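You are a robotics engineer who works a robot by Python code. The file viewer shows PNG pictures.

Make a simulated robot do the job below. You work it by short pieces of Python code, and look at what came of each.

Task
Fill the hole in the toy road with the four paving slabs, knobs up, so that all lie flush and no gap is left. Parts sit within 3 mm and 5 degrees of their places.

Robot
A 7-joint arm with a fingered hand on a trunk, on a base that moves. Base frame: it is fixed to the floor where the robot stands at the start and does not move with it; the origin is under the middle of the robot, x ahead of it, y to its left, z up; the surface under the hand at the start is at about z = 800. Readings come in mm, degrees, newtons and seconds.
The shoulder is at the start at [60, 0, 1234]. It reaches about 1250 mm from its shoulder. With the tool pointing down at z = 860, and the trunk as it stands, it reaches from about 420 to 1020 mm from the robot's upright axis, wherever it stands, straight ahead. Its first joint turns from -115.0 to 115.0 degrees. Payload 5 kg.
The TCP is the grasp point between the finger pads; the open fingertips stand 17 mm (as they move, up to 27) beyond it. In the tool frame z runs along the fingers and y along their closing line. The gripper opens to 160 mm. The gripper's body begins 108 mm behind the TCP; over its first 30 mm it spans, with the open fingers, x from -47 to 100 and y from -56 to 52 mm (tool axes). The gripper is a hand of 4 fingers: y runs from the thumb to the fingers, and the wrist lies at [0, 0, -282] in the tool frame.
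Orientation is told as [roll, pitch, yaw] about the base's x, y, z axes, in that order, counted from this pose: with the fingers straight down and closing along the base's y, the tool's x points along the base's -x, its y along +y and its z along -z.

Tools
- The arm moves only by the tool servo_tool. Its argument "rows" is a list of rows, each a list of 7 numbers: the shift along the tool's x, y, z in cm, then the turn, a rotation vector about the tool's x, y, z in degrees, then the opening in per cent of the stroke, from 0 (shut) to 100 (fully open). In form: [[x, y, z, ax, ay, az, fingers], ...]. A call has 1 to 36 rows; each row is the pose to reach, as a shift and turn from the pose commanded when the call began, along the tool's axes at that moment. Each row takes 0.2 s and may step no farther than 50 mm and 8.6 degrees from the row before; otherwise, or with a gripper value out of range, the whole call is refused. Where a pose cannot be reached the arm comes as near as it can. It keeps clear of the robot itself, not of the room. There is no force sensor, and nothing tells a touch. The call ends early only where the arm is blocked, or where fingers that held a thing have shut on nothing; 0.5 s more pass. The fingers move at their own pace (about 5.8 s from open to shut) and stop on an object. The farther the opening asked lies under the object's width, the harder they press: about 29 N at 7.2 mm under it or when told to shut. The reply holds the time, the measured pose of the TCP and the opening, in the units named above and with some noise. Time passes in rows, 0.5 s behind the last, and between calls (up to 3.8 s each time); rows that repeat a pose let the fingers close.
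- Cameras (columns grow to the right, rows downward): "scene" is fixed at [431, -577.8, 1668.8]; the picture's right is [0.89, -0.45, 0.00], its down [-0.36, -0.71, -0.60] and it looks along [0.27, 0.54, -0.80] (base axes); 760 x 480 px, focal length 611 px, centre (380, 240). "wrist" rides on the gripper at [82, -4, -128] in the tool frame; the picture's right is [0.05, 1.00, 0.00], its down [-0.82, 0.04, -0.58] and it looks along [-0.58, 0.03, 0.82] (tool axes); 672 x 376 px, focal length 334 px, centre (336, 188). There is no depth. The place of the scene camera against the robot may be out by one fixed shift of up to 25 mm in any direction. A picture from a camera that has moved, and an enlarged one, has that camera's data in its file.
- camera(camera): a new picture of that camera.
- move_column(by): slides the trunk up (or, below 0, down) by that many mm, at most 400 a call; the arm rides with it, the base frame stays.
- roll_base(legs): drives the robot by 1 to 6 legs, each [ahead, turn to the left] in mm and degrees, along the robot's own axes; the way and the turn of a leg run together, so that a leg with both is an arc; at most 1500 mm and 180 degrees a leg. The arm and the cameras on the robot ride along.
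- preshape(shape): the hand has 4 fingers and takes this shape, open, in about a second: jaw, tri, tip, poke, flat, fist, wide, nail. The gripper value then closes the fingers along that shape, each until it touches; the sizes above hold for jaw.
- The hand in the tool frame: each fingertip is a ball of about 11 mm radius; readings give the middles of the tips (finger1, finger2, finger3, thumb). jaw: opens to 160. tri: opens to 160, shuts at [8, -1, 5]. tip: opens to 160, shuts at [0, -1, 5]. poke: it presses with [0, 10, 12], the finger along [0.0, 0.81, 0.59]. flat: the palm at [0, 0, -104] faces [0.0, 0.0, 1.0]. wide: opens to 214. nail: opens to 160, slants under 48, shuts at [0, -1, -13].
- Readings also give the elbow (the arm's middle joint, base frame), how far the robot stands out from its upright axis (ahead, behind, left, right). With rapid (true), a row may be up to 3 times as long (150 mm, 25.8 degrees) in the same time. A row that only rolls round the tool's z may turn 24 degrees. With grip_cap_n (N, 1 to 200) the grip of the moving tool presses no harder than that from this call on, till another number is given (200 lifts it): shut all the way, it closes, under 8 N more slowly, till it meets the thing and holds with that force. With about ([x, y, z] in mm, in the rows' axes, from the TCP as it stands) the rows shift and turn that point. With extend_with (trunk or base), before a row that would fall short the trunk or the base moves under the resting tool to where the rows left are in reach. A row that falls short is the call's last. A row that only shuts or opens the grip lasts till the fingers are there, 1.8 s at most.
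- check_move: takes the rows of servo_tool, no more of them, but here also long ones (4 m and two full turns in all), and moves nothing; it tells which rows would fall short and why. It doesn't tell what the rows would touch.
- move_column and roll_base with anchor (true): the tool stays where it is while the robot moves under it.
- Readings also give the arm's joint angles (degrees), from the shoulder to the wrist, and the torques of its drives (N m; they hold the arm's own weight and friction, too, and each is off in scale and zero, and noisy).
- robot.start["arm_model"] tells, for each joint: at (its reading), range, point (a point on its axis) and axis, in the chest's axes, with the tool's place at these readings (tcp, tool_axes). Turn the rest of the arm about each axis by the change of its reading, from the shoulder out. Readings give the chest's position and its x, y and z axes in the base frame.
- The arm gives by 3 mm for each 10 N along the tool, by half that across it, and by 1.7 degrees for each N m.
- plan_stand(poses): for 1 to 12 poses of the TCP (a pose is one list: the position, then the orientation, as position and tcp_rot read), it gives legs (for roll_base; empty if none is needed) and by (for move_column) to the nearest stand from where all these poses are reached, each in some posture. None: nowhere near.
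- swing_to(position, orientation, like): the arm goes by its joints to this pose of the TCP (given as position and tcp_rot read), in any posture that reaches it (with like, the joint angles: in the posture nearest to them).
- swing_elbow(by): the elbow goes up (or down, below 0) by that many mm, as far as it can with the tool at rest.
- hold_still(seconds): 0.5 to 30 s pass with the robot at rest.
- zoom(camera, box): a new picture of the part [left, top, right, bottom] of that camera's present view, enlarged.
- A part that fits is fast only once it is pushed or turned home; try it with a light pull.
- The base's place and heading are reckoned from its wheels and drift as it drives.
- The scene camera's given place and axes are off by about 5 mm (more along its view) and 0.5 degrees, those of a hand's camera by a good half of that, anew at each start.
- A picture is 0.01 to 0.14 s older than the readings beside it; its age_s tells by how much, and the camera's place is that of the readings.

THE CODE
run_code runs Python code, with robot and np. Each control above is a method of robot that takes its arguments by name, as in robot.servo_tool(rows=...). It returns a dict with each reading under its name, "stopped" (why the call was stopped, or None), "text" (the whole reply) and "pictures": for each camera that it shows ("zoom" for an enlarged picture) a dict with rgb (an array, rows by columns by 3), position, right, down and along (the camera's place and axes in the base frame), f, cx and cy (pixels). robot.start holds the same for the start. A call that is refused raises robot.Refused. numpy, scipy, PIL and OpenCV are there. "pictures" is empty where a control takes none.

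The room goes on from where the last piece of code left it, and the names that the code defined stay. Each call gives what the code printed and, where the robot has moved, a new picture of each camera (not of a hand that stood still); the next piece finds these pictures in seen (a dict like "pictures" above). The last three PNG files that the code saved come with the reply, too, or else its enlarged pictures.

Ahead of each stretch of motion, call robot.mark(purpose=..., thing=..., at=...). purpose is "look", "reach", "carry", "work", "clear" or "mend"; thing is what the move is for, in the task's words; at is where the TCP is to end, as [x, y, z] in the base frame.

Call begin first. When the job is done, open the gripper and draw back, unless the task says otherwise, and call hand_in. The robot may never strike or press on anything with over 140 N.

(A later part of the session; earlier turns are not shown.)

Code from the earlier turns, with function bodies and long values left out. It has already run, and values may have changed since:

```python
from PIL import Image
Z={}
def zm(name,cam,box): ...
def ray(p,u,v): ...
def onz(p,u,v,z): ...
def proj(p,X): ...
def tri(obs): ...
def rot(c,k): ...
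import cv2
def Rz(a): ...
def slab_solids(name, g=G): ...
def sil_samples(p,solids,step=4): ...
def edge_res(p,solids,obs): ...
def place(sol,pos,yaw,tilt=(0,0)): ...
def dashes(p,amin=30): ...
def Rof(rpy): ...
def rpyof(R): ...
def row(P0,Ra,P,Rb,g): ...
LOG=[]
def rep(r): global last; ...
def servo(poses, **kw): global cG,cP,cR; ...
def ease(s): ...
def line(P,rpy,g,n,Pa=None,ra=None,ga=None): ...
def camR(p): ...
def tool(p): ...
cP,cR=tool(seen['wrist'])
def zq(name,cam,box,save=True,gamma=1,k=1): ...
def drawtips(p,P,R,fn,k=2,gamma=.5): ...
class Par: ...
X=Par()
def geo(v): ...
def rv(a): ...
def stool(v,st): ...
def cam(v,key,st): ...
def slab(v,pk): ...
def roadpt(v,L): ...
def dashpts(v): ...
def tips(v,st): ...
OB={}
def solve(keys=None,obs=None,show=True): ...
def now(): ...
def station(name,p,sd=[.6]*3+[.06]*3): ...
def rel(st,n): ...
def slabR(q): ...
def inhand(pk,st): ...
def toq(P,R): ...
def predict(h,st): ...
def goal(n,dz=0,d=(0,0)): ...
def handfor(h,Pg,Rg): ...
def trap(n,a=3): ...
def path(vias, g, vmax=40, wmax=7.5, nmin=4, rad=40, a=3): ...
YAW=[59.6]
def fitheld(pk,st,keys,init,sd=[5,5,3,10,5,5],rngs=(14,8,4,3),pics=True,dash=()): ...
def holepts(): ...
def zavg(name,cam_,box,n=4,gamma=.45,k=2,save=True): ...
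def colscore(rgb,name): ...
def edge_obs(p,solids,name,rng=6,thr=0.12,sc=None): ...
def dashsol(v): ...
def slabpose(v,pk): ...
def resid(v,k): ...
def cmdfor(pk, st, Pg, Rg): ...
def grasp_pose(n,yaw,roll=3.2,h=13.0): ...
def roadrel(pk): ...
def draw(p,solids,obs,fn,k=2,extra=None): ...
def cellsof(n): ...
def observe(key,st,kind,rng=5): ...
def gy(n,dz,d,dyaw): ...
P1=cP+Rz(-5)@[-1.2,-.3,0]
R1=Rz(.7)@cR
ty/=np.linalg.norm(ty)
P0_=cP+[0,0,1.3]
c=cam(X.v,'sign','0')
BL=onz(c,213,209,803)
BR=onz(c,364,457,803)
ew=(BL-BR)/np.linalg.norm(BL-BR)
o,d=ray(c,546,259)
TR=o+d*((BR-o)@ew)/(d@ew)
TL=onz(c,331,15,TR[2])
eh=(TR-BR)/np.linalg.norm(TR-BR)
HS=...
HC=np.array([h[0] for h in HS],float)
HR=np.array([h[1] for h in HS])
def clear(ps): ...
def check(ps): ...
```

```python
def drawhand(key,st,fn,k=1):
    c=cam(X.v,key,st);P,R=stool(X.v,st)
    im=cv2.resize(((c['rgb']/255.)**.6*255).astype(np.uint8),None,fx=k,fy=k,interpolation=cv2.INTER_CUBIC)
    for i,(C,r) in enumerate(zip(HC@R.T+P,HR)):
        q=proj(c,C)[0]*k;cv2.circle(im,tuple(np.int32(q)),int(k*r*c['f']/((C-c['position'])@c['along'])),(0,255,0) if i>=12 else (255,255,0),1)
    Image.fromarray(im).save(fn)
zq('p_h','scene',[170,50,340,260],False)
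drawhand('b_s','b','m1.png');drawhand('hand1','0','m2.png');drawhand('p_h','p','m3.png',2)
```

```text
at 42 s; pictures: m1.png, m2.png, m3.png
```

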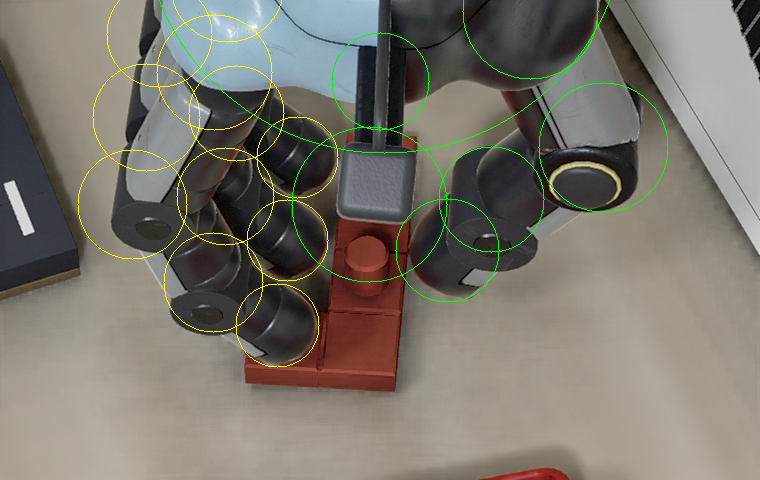

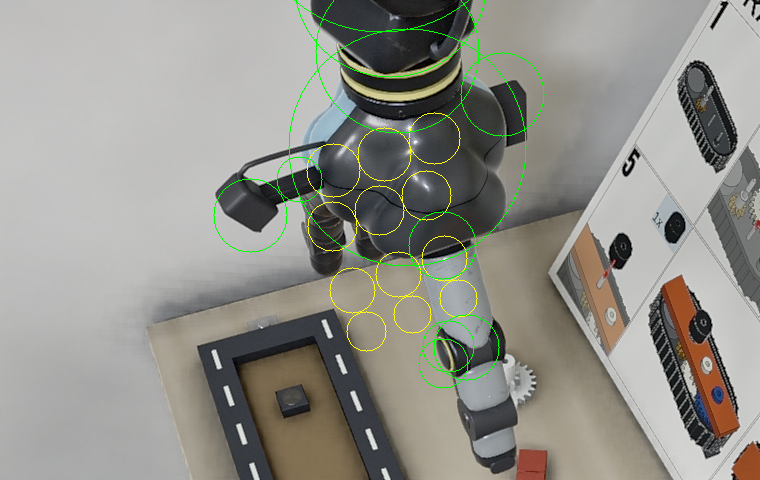

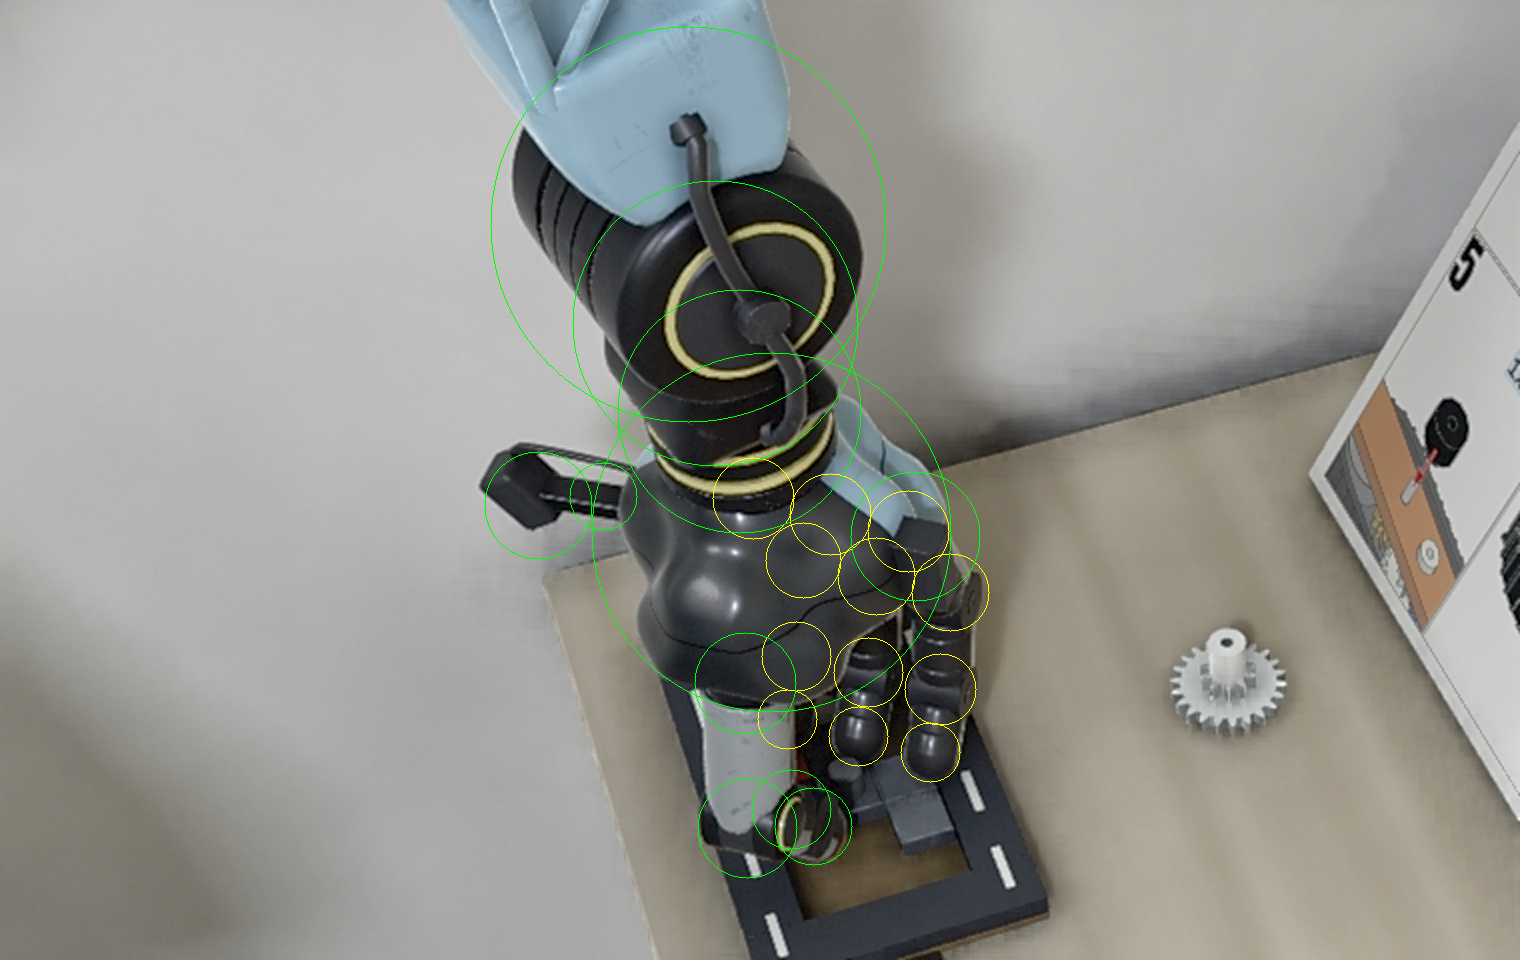

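```python
HC[16]=[89,-4,-138];HR[16]=17;HC[14]=[0,-59,-50];HR[14]=17
yb=-162;Pg,Rg=grasp_pose('blue',yb,4.5,12.3)
YAW[0]=-42.3
ps=path([[cP[0]+4,cP[1]+2,878,3.2,0,-46],[735,-305,895,4.5,0,yb+12],[840,-305,872,4.5,0,yb],[*(Pg+[0,0,18]),4.5,0,yb]],24,rad=45)
cl=clear(ps);print(len(ps),cl);check(ps)
print([np.round(p[0]) for p in ps[:5]])
if min(c[0] for c in cl)>=12:
    robot.mark(purpose='reach',thing='blue paving slab',at=[float(x) for x in Pg])
    servo(ps);now()
    zavg('q_w','wrist',[200,40,480,240],n=2),zavg('q_s','scene',[440,230,640,410],n=1,k=1)
    station('q',Z['q_w'],[.7]*3+[.08]*3)
    L=[('q_w','q','blue'),('q_w','q','tips')]
    for rng in(12,6,3):
        for k in L: observe(*k,min(rng,6) if k[2]=='tips' else rng)
        solve(['st_q','tp_q'],L,show=rng==3)
    rel('q','blue');draw(cam(X.v,'q_w','q'),slab(X.v,'blue'),OB[L[0]],'q_w.png')
```

```text
21 [(187, 2), (192, 1), (187, 1), (177, 1), (168, 1), (160, 2), (151, 2), (144, 2), (135, 10), (122, 10), (111, 9), (99, 9), (89, 9), (82, 9), (85, 8), (94, 8), (74, 16), (44, 16), (29, 16), (22, 14), (14, 14)]
every row is in reach
[array([577., 119., 844.]), array([580., 117., 866.]), array([589.,  96., 878.]), array([600.,  67., 880.]), array([610.,  37., 881.])]
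stop None t 46.7 pos [852.0, -296.3, 845.5] rot [4.5, 0.0, -161.8] w 24.4 
 tips [[29.7, 21.8, 6.5], [-0.3, 21.8, 6.0], [-30.4, 22.2, 6.0], [0.7, -25.4, 3.9]] 
 q [1.7, 65.1, -31.4, 78.2, 36.7, 43.8, 28.6] tq [-2.24, -47.18, -11.04, -9.62, 0.03, 0.15, -0.12] chest [43.7, 0.9, 1234.1]
 cmd [ 853.57 -296.19  846.24] [   4.5    0.  -162. ]
 tool [ 854.14 -296.61  843.89] [   4.44    0.02 -161.86] err [ 0.57 -0.42 -2.35] [-0.06  0.02  0.14]
st_q [ 1.66 -1.62 -0.37 -0.03 -0.01 -0.08] +- [0.1  0.08 0.21 0.08 0.08 0.06]
tp_q [ 21.8   22.19  22.29 -23.99   5.83   4.1 ] +- [0.5  0.16 0.11 0.13 0.24 0.43]
[('q_w', 'blue', 127, 0.8), ('q_w', 'tips', 36, 0.38)]
tool [ 854.98 -297.94  845.1 ] [   4.51    0.01 -161.91] minus cmd [ 1.41 -1.75 -1.14]
tips rel. knob foot
 [[ 36.91 -13.82  30.13]
 [  8.52 -23.51  30.16]
 [-19.97 -32.92  30.16]
 [ -5.82  20.39  28.26]] mid [ 1.35 -1.56 29.21]
at 47 s; pictures: scene, wrist, q_s.png, q_w.png
```

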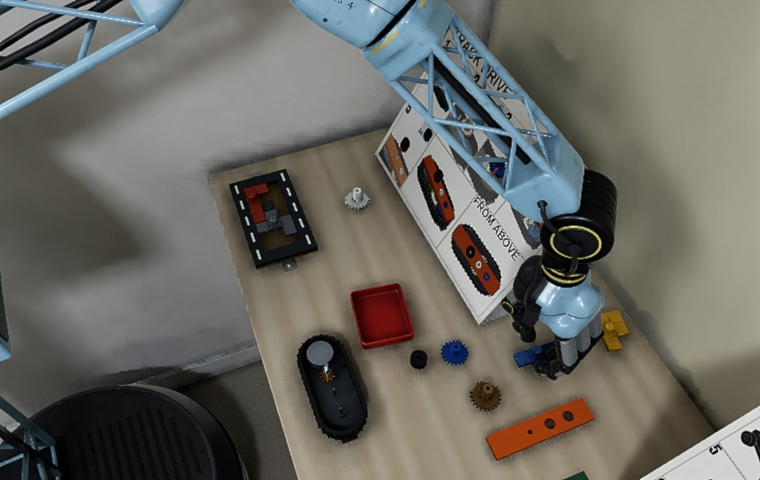

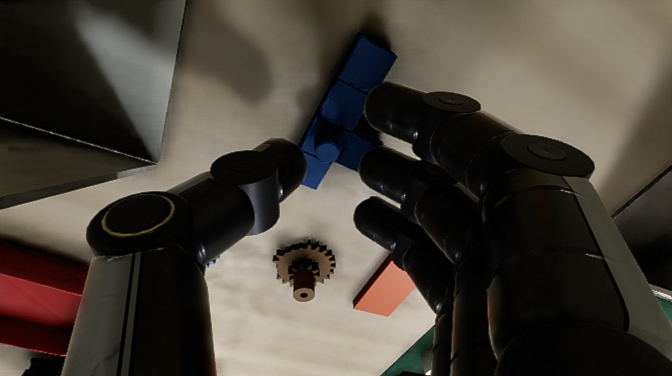

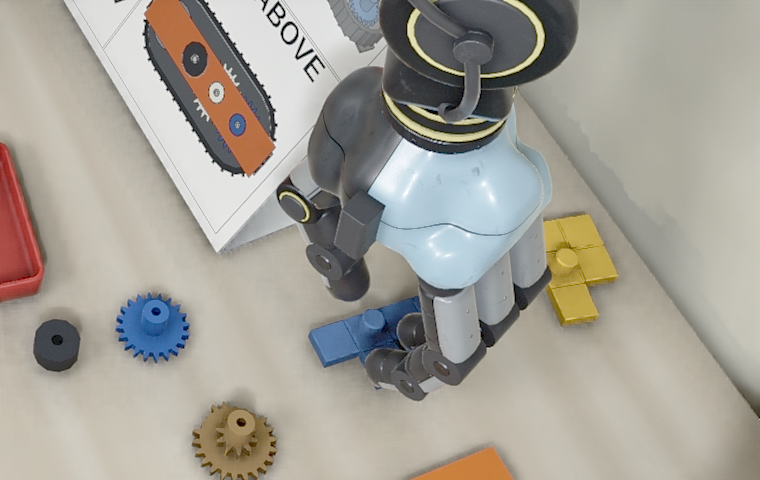

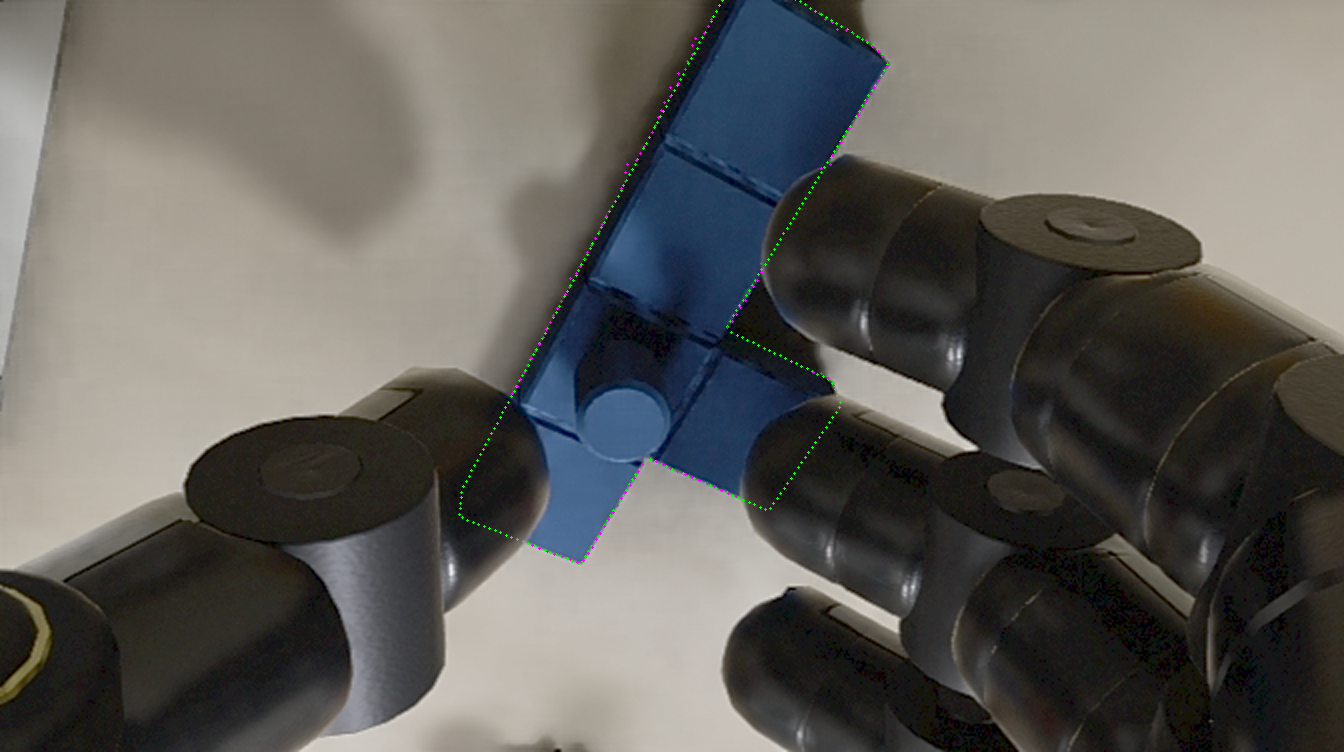

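```python
zavg('q_s2','scene',[478,305,605,385],n=2,save=False);zavg('q_r1','scene',[205,165,332,245],n=2,save=False);zavg('q_r2','scene',[212,190,339,270],n=2)
OB['q_w','q','knob:blue']=[np.array([625,425])/2]
L=[('q_w','q','blue'),('q_w','q','tips'),('q_s2','q','tips'),('q_w','q','knob:blue')]
X.sd['st_q']=np.array([1.5,1.5,1,.08,.08,.2])
for rng in(6,3):
    for k in L: observe(*k,rng)
    solve(['st_q','tp_q'],L,show=rng==3)
mid=rel('q','blue')
c=cam(X.v,'q_s2','q');P,R=stool(X.v,'q');c['tips']=(tips(X.v,'q')-P)@R;drawtips(c,P,R,'q_s2.png')
for n in('red','grey'):
    pk=n+'_q';X.add(pk,toq(*goal(n,.2)),[3,3,.1,3,.1,.1]);L=[('q_r1','q',pk),('q_r2','q',pk)]
    for rng in(6,3):
        for k in L: observe(*k,rng)
        solve([pk],L,show=False)
    roadrel(pk)
```

```text
st_q [ 1.65 -1.67 -0.52 -0.    0.02 -0.15] +- [0.09 0.07 0.17 0.08 0.08 0.07]
tp_q [ 21.6   22.21  22.35 -23.98   5.94   4.08] +- [0.33 0.14 0.1  0.1  0.22 0.38]
[('q_w', 'blue', 133, 0.74), ('q_w', 'tips', 36, 0.42), ('q_s2', 'tips', 21, 0.46), ('q_w', 'knob:blue', 1, 1.39)]
tool [ 854.97 -298.    844.95] [   4.47   -0.01 -161.98] minus cmd [ 1.4  -1.8  -1.29]
tips rel. knob foot
 [[ 36.83 -13.74  29.83]
 [  8.49 -23.59  29.88]
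 [-19.99 -33.01  29.9 ]
 [ -5.8   20.33  28.15]] mid [ 1.35 -1.63 29.01]
red_q off (road axes) [0.   0.51 0.18] yaw 0.15 tilt [ 0.05 -0.01]
grey_q off (road axes) [-0.64 -1.01  0.22] yaw 0.11 tilt [0.15 0.01]
at 47 s; pictures: q_r2.png, q_s2.png
```

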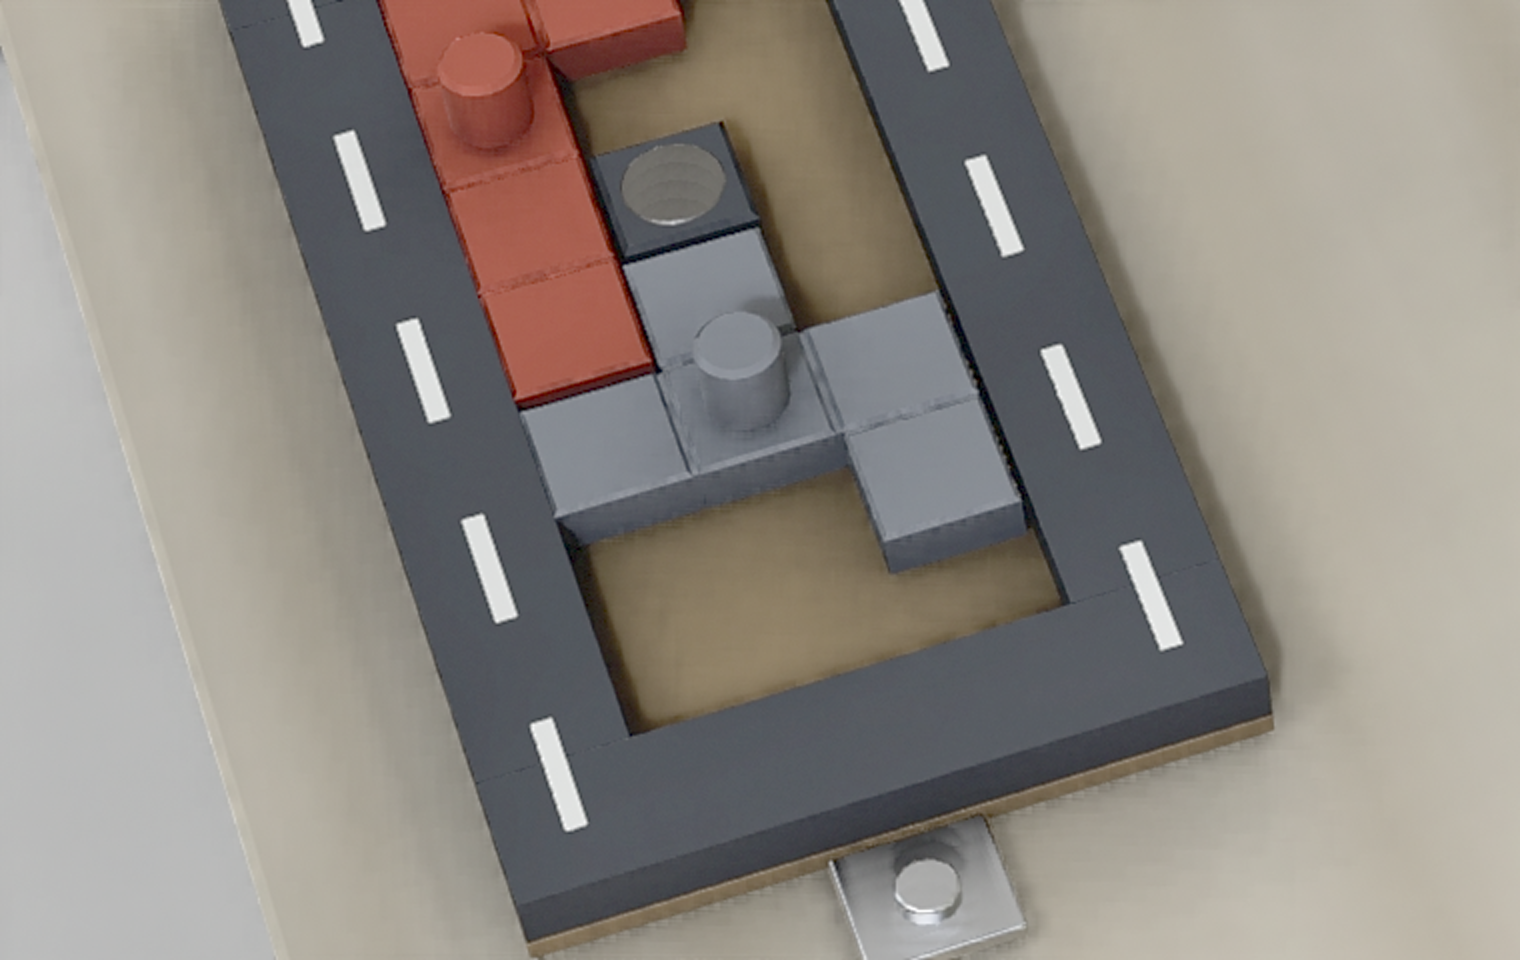

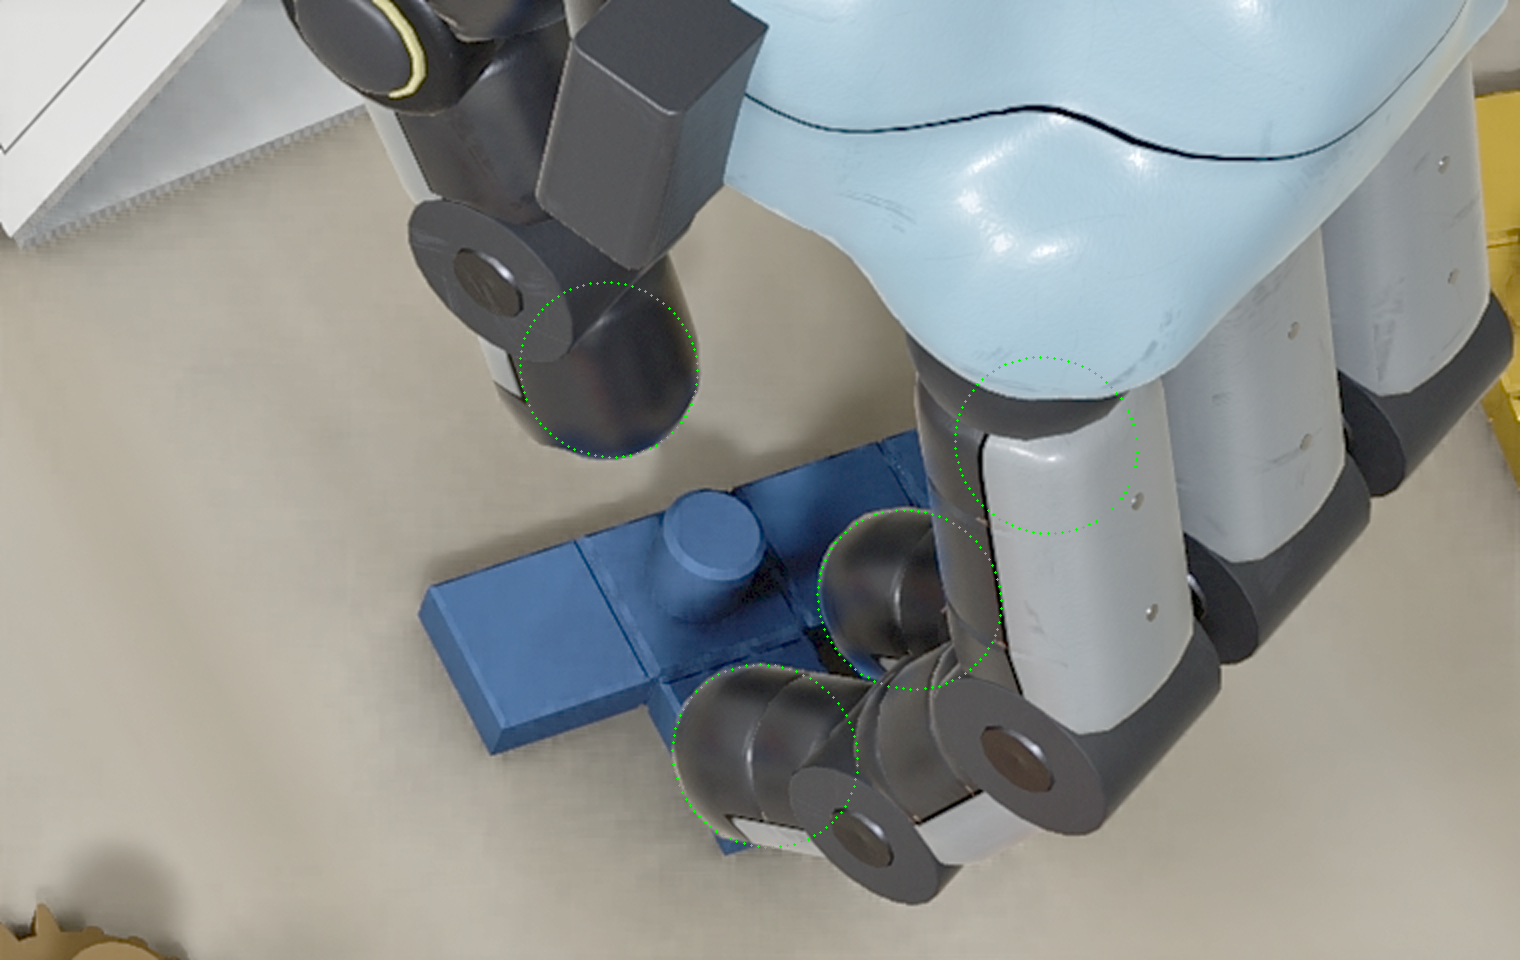

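```python
Pg=cP+[0,0,12.1]-mid;e=rpyof(cR)
ps=line(Pg,e,21,4);ps=[(np.array([*Pg[:2],p[0][2]]) if i>0 else p[0],p[1],p[2]) for i,p in enumerate(ps)]
servo(ps+[(Pg,cR,4),(Pg,cR,4)],grip_cap_n=15);now()
zavg('s_w','wrist',[220,40,460,250],n=2)
station('s',Z['s_w'],[.7]*3+[.08]*3);X.v['st_s']=X.v['st_q'].copy()
q=X.v['blue'];fitheld('blue_s','s',['s_w'],[q[0],q[1],811,q[2],0,0],rngs=(12,6,3),pics=False)
hs=inhand('blue_s','s');print(hs);print('tips in slab frame\n',(np.array(last['fingertips'])-hs[0])@hs[1])
if abs(X.v['blue_s'][3]-q[2])<4 and abs(hs[0][0])<2.5:
    Ph,Rh=handfor(hs,*goal('blue'))
    robot.mark(purpose='carry',thing='blue paving slab',at=[float(x) for x in Ph])
    servo(line(cP+[0,-3,22],rpyof(cR),4,4));now()
    zavg('t_w','wrist',[220,40,460,250],n=2)
    station('t',Z['t_w'],[.7]*3+[.08]*3)
    fitheld('blue_t','t',['t_w'],predict(hs,'t'),rngs=(14,8,4,3),pics=True)
    ht=inhand('blue_t','t');print(ht);print('tips in slab frame\n',(np.array(last['fingertips'])-ht[0])@ht[1])
```

```text
stop None t 49.3 pos [851.9, -293.1, 829.3] rot [4.6, 0.1, -161.8] w 8.4 
 tips [[29.8, 8.7, 4.5], [-0.2, 17.2, 5.7], [-29.9, 5.6, 3.9], [-0.2, -12.2, 1.9]] 
 q [1.9, 66.0, -30.7, 78.4, 37.1, 42.4, 28.4] tq [-2.11, -46.7, -11.42, -9.38, 0.14, 0.23, -0.23] chest [43.7, 0.8, 1234.1]
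 cmd [ 852.22 -294.56  829.33] [   4.5    0.  -162. ]
 tool [ 851.79 -295.25  829.34] [   4.56    0.21 -161.77] err [-0.43 -0.69  0.02] [0.06 0.21 0.23]
blue_s [ 852.95 -293.69  816.57   -6.41   -5.6    -7.13] +- [0.7  0.72 0.82 0.24 0.74 0.59]
st_s [ 0.01 -0.04 -0.3   0.    0.   -0.  ] +- [0.69 0.69 0.68 0.08 0.08 0.08]
[('s_w', 'blue_s', 71, 1.05)]
(array([ 1.05, -1.4 , 12.38]), array([[ 0.9 ,  0.42, -0.08],
       [ 0.42, -0.91, -0.05],
       [-0.1 ,  0.01, -1.  ]]))
tips in slab frame
 [[ 30.97   2.82   4.89]
 [  7.29 -17.48   5.79]
 [-24.21 -19.46  10.69]
 [ -4.6    9.15  11.1 ]]
stop None t 50.6 pos [851.1, -298.5, 850.2] rot [4.6, 0.1, -161.8] w 5.7 
 tips [[29.6, 10.2, 4.9], [0.2, 17.0, 6.8], [-30.2, 7.5, 5.1], [0.1, -15.2, 3.7]] 
 q [1.8, 64.4, -31.3, 78.8, 36.4, 43.7, 28.6] tq [-2.56, -46.11, -11.53, -10.27, -0.05, 0.21, -0.12] chest [43.7, 0.8, 1234.1]
 cmd [ 852.22 -297.56  851.33] [   4.5    0.  -162. ]
 tool [ 851.44 -298.05  851.21] [   4.42    0.21 -161.69] err [-0.78 -0.49 -0.11] [-0.08  0.21  0.31]
blue_t [ 851.79 -299.    832.47  -10.68    2.4     1.96] +- [0.7  0.7  0.72 0.24 1.2  0.47]
st_t [ 0.02  0.04  0.33 -0.   -0.    0.  ] +- [0.69 0.69 0.68 0.08 0.08 0.08]
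[('t_w', 'blue_t', 106, 0.63)]
(array([-0.38, -0.42, 18.9 ]), array([[ 0.87,  0.48,  0.02],
       [ 0.48, -0.87,  0.13],
       [ 0.08, -0.1 , -0.99]]))
tips in slab frame
 [[ 30.15   6.72  15.92]
 [  7.84 -13.62  14.26]
 [-23.43 -19.92  14.05]
 [ -7.89  14.63  13.18]]
at 51 s; pictures: scene, wrist, s_w.png, t_w.png
```

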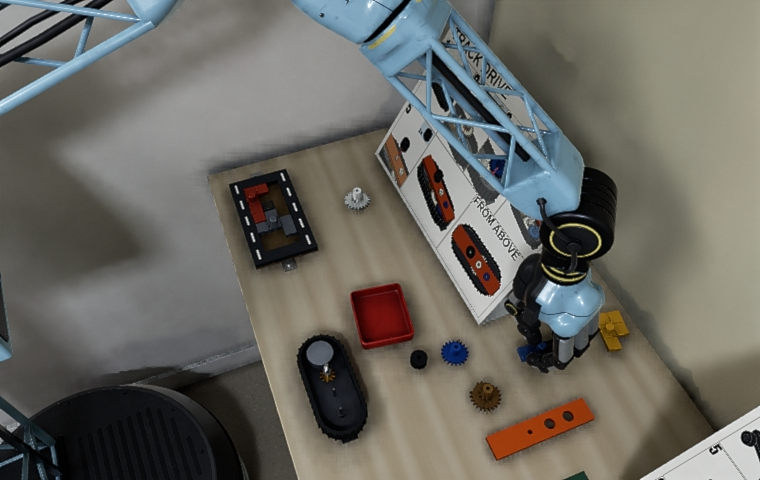

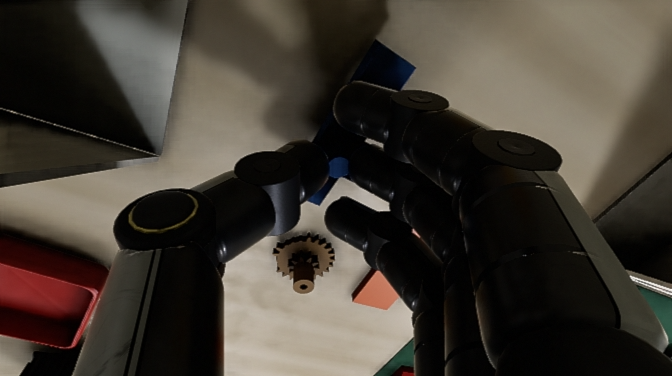

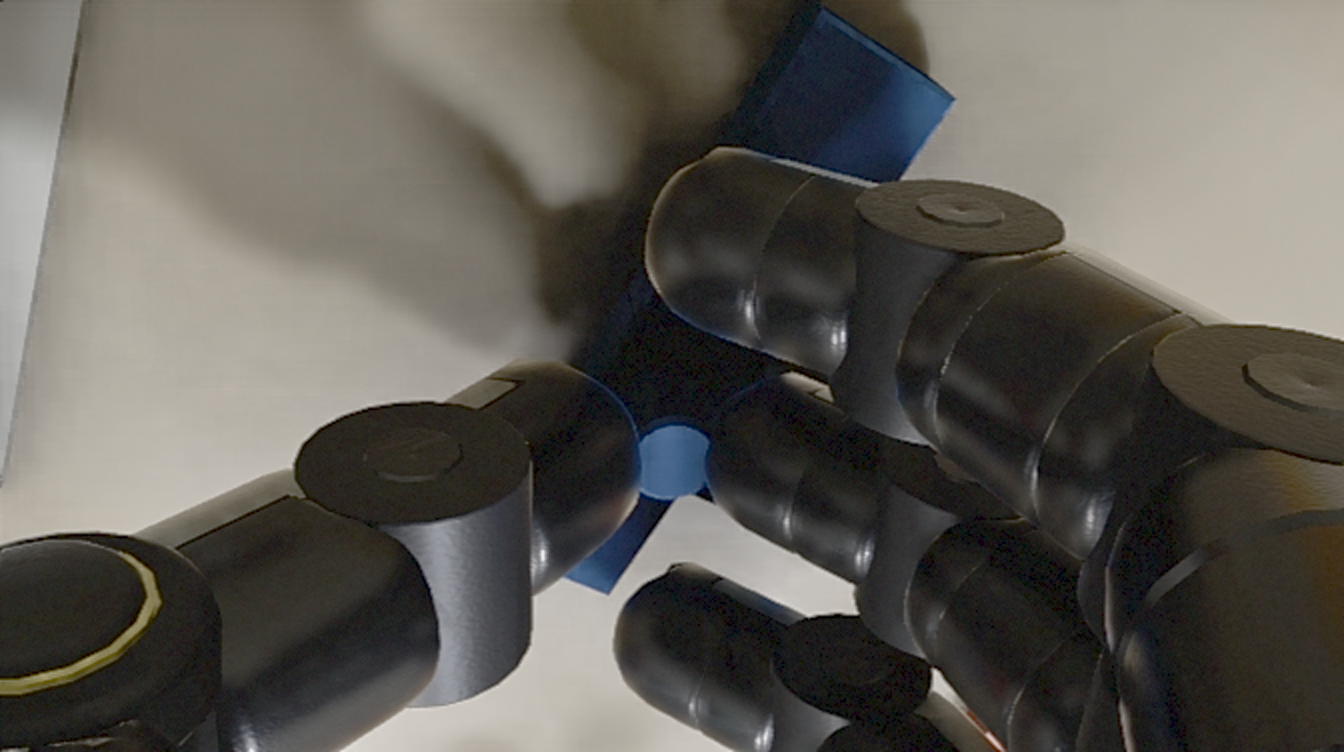

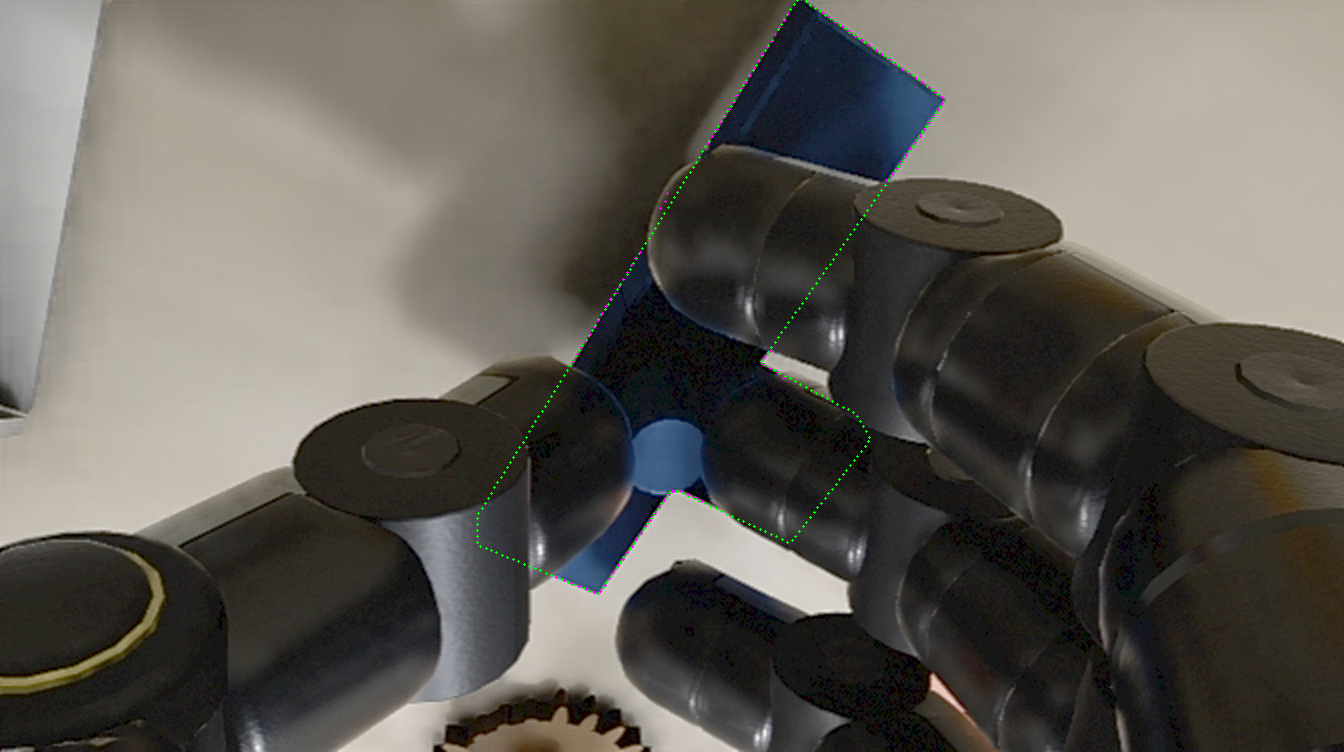

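```python
zavg('t_s','scene',[478,305,605,385],n=2,save=False)
OB['t_w','t','knob:blue_t']=[np.array([669,456])/2];OB['s_w','s','knob:blue_s']=[np.array([673,463])/2]
X.sd['st_t']=np.array([1.5,1.5,1,.08,.08,.2]);X.v['st_t']=X.v['st_q'].copy()
fitheld('blue_t','t',['t_w','t_s'],predict(ht,'t'),rngs=(14,8,4,3))
ht=inhand('blue_t','t');print(ht);print('tips in slab frame\n',(np.array(last['fingertips'])-ht[0])@ht[1])
X.sd['st_s']=np.array([1.5,1.5,1,.08,.08,.2]);X.v['st_s']=X.v['st_q'].copy()
fitheld('blue_s','s',['s_w'],[853.5,-297,811,-10.3,0,0],sd=[3,3,.1,4,.1,.1],rngs=(12,6,3),pics=False)
solve(['blue_s','st_s'],[k for k in OB if k[1]=='s'])
hs=inhand('blue_s','s');print(hs);print('tips in slab frame\n',(np.array(LOG[-2]['fingertips'])-hs[0])@hs[1])
```

```text
blue_t [ 853.49 -299.74  832.63  -10.9     4.27    2.11] +- [0.39 0.3  0.86 0.11 0.42 0.27]
st_t [ 1.67 -0.55  0.41  0.   -0.    0.01] +- [0.4  0.31 0.84 0.08 0.08 0.18]
[('t_w', 'blue_t', 104, 0.69), ('t_s', 'blue_t', 74, 0.41)]
(array([-0.38, -0.25, 18.83]), array([[ 0.87,  0.49,  0.01],
       [ 0.48, -0.86,  0.16],
       [ 0.09, -0.13, -0.99]]))
tips in slab frame
 [[ 29.91   7.46  15.86]
 [  7.69 -13.    14.65]
 [-23.55 -19.42  14.37]
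 [ -8.13  15.14  12.55]]
blue_s [ 852.54 -296.46  811.01   -9.35    0.01   -0.  ] +- [1.34 1.34 0.1  0.22 0.1  0.1 ]
st_s [ 0.24 -0.13 -0.52 -0.    0.   -0.  ] +- [1.34 1.34 0.25 0.08 0.08 0.2 ]
[('s_w', 'blue_s', 74, 1.04)]
blue_s [ 852.54 -296.48  811.     -9.35    0.01    0.  ] +- [1.34 1.34 0.1  0.22 0.1  0.1 ]
st_s [ 0.24 -0.13 -0.49 -0.01 -0.   -0.  ] +- [1.34 1.34 0.23 0.08 0.08 0.2 ]
[('s_w', 'blue_s', 74, 1.04), ('s_w', 'knob:blue_s', 1, 4.95)]
(array([-0.41,  0.53, 17.93]), array([[ 0.89,  0.46,  0.  ],
       [ 0.46, -0.88,  0.08],
       [ 0.04, -0.07, -1.  ]]))
tips in slab frame
 [[ 30.02   7.7   14.13]
 [  7.39 -13.78  13.53]
 [-24.36 -17.15  14.32]
 [ -6.32  12.47  14.96]]
at 51 s; pictures: t_w.png, t_s.png
```

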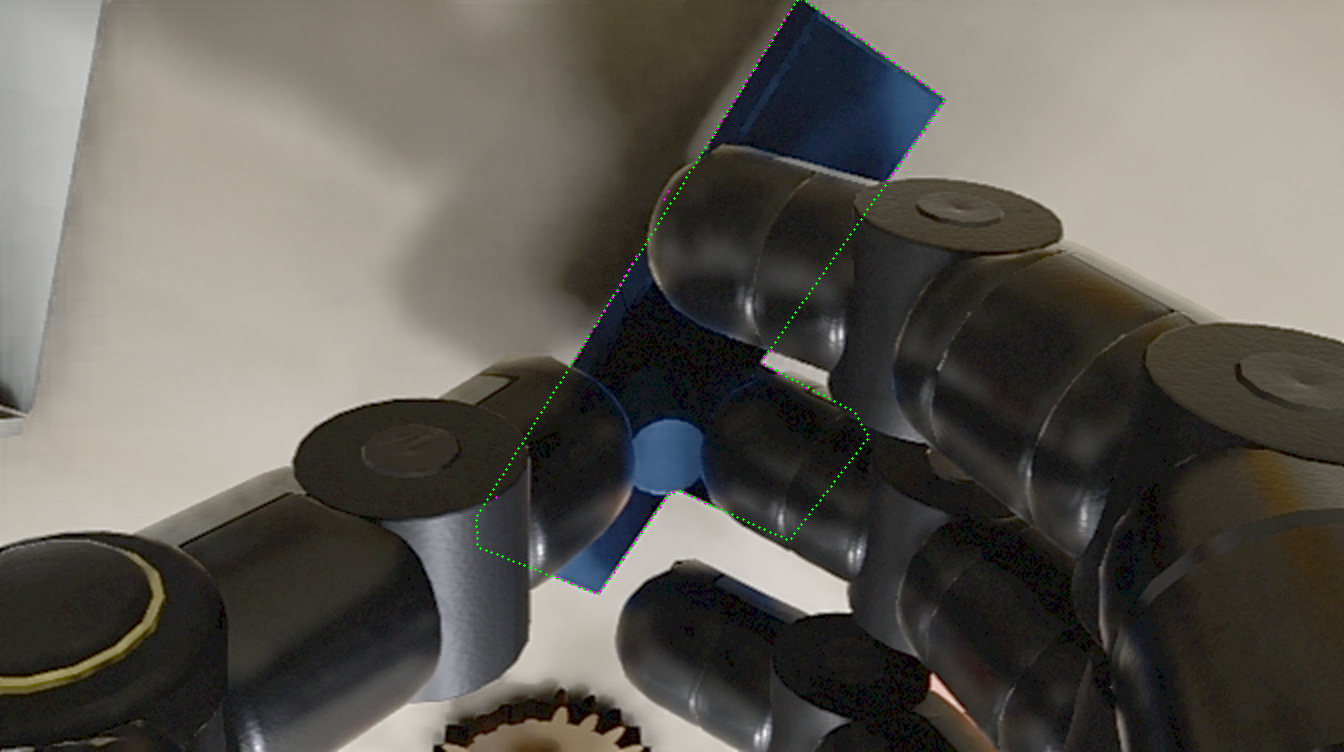

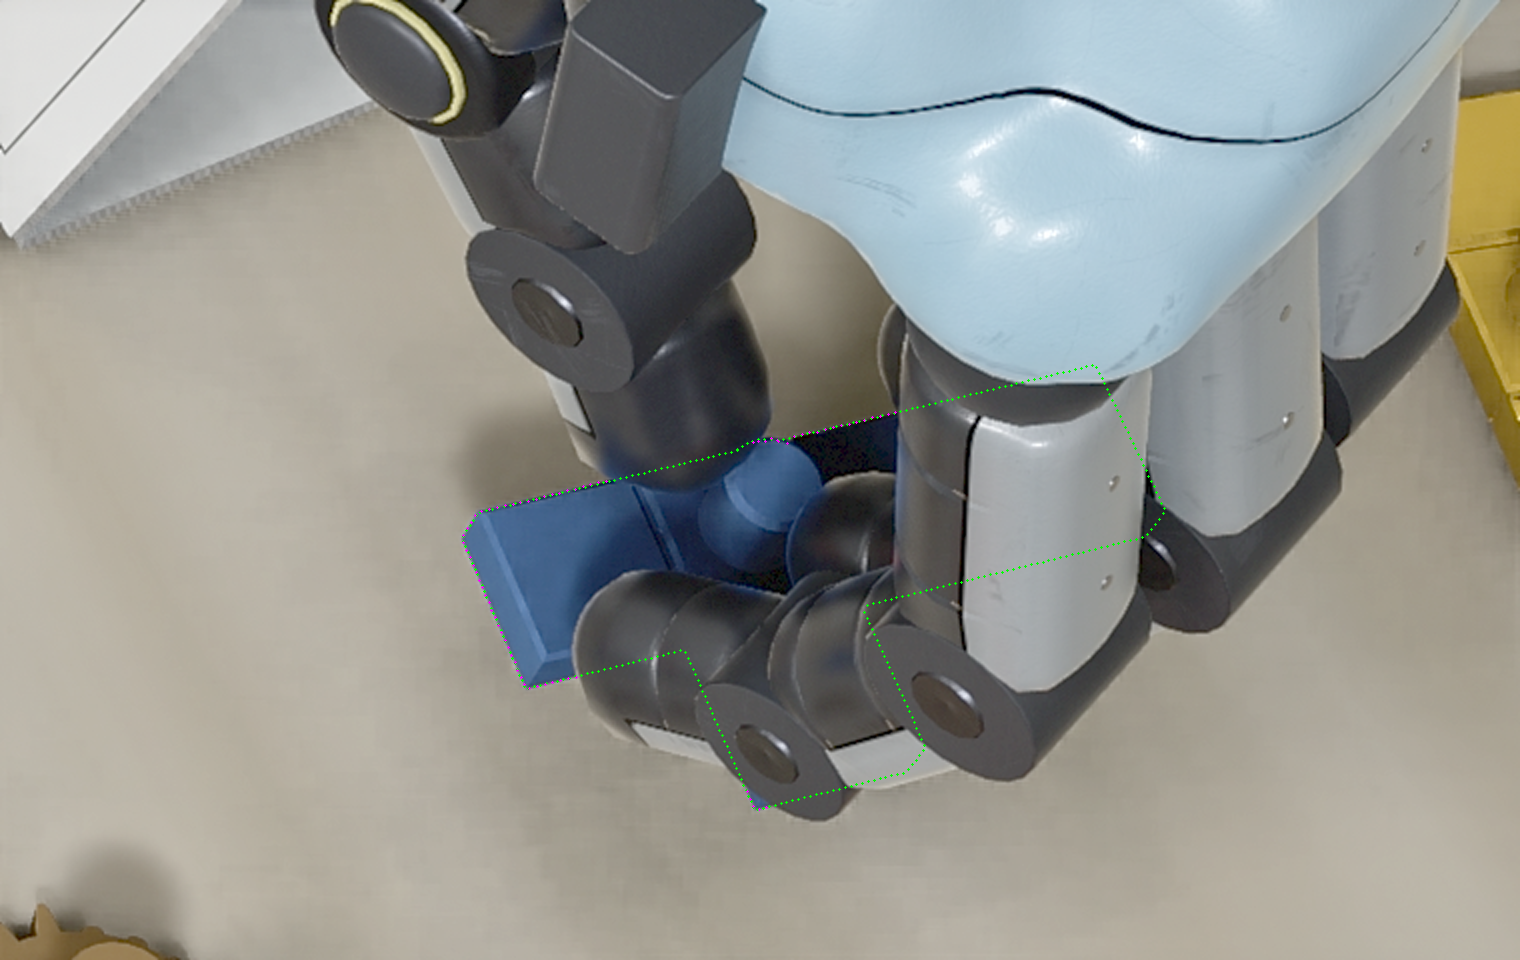

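```python
YAW[0]=-162
ps=path([[815,-306,878,6,0,-170]],4,nmin=4);print(clear(ps))
servo(ps);now()
zavg('u_w','wrist',[220,40,460,250],n=2);zavg('u_s','scene',[468,312,595,392],n=2,save=False)
station('u',Z['u_w'],[1.5,1.5,1,.08,.08,.2]);X.v['st_u']=X.v['st_t'].copy()
fitheld('blue_u','u',['u_w','u_s'],predict(ht,'u'),rngs=(14,8,4,3),pics=False)
hu=inhand('blue_u','u');print(hu);print('tips in slab frame\n',(np.array(last['fingertips'])-hu[0])@hu[1])
A=[((Z[k]['rgb'][160:310,240:440]/255.)**.4*255).astype(np.uint8) for k in('s_w','t_w','u_w')]
Image.fromarray(cv2.resize(np.hstack(A),None,fx=3,fy=3,interpolation=cv2.INTER_CUBIC)).save('cmp.png')
```

```text
[(22, 14), (32, 16), (40, 16), (45, 16)]
stop None t 51.9 pos [815.2, -306.3, 876.7] rot [5.8, 0.1, -170.0] w 5.1 
 tips [[30.0, 9.6, 4.6], [0.2, 17.0, 6.8], [-30.1, 7.1, 4.6], [0.1, -15.2, 3.7]] 
 q [-0.7, 60.8, -35.0, 85.7, 38.6, 42.4, 32.8] tq [-3.46, -44.54, -12.49, -9.59, 0.01, 0.18, -0.05] chest [43.8, 0.6, 1234.2]
 cmd [ 815. -306.  878.] [   6.    0. -170.]
 tool [ 814.16 -307.58  877.19] [   5.79    0.07 -170.05] err [-0.84 -1.58 -0.81] [-0.21  0.07 -0.05]
blue_u [ 816.34 -308.4   860.17  -19.83    1.9     1.87] +- [0.32 0.25 0.76 0.15 0.46 0.37]
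st_u [ 1.43 -0.63  1.34  0.    0.    0.06] +- [0.33 0.27 0.75 0.08 0.08 0.18]
[('u_w', 'blue_u', 112, 0.65), ('u_s', 'blue_u', 76, 0.82)]
(array([-0.19, -0.59, 18.68]), array([[ 0.87,  0.5 ,  0.03],
       [ 0.49, -0.86,  0.14],
       [ 0.09, -0.11, -0.99]]))
tips in slab frame
 [[ 29.85   7.78  16.19]
 [  7.86 -13.67  14.21]
 [-23.45 -20.02  14.17]
 [ -8.3   14.31  12.81]]
at 52 s; pictures: scene, wrist, u_w.png, cmp.png
```

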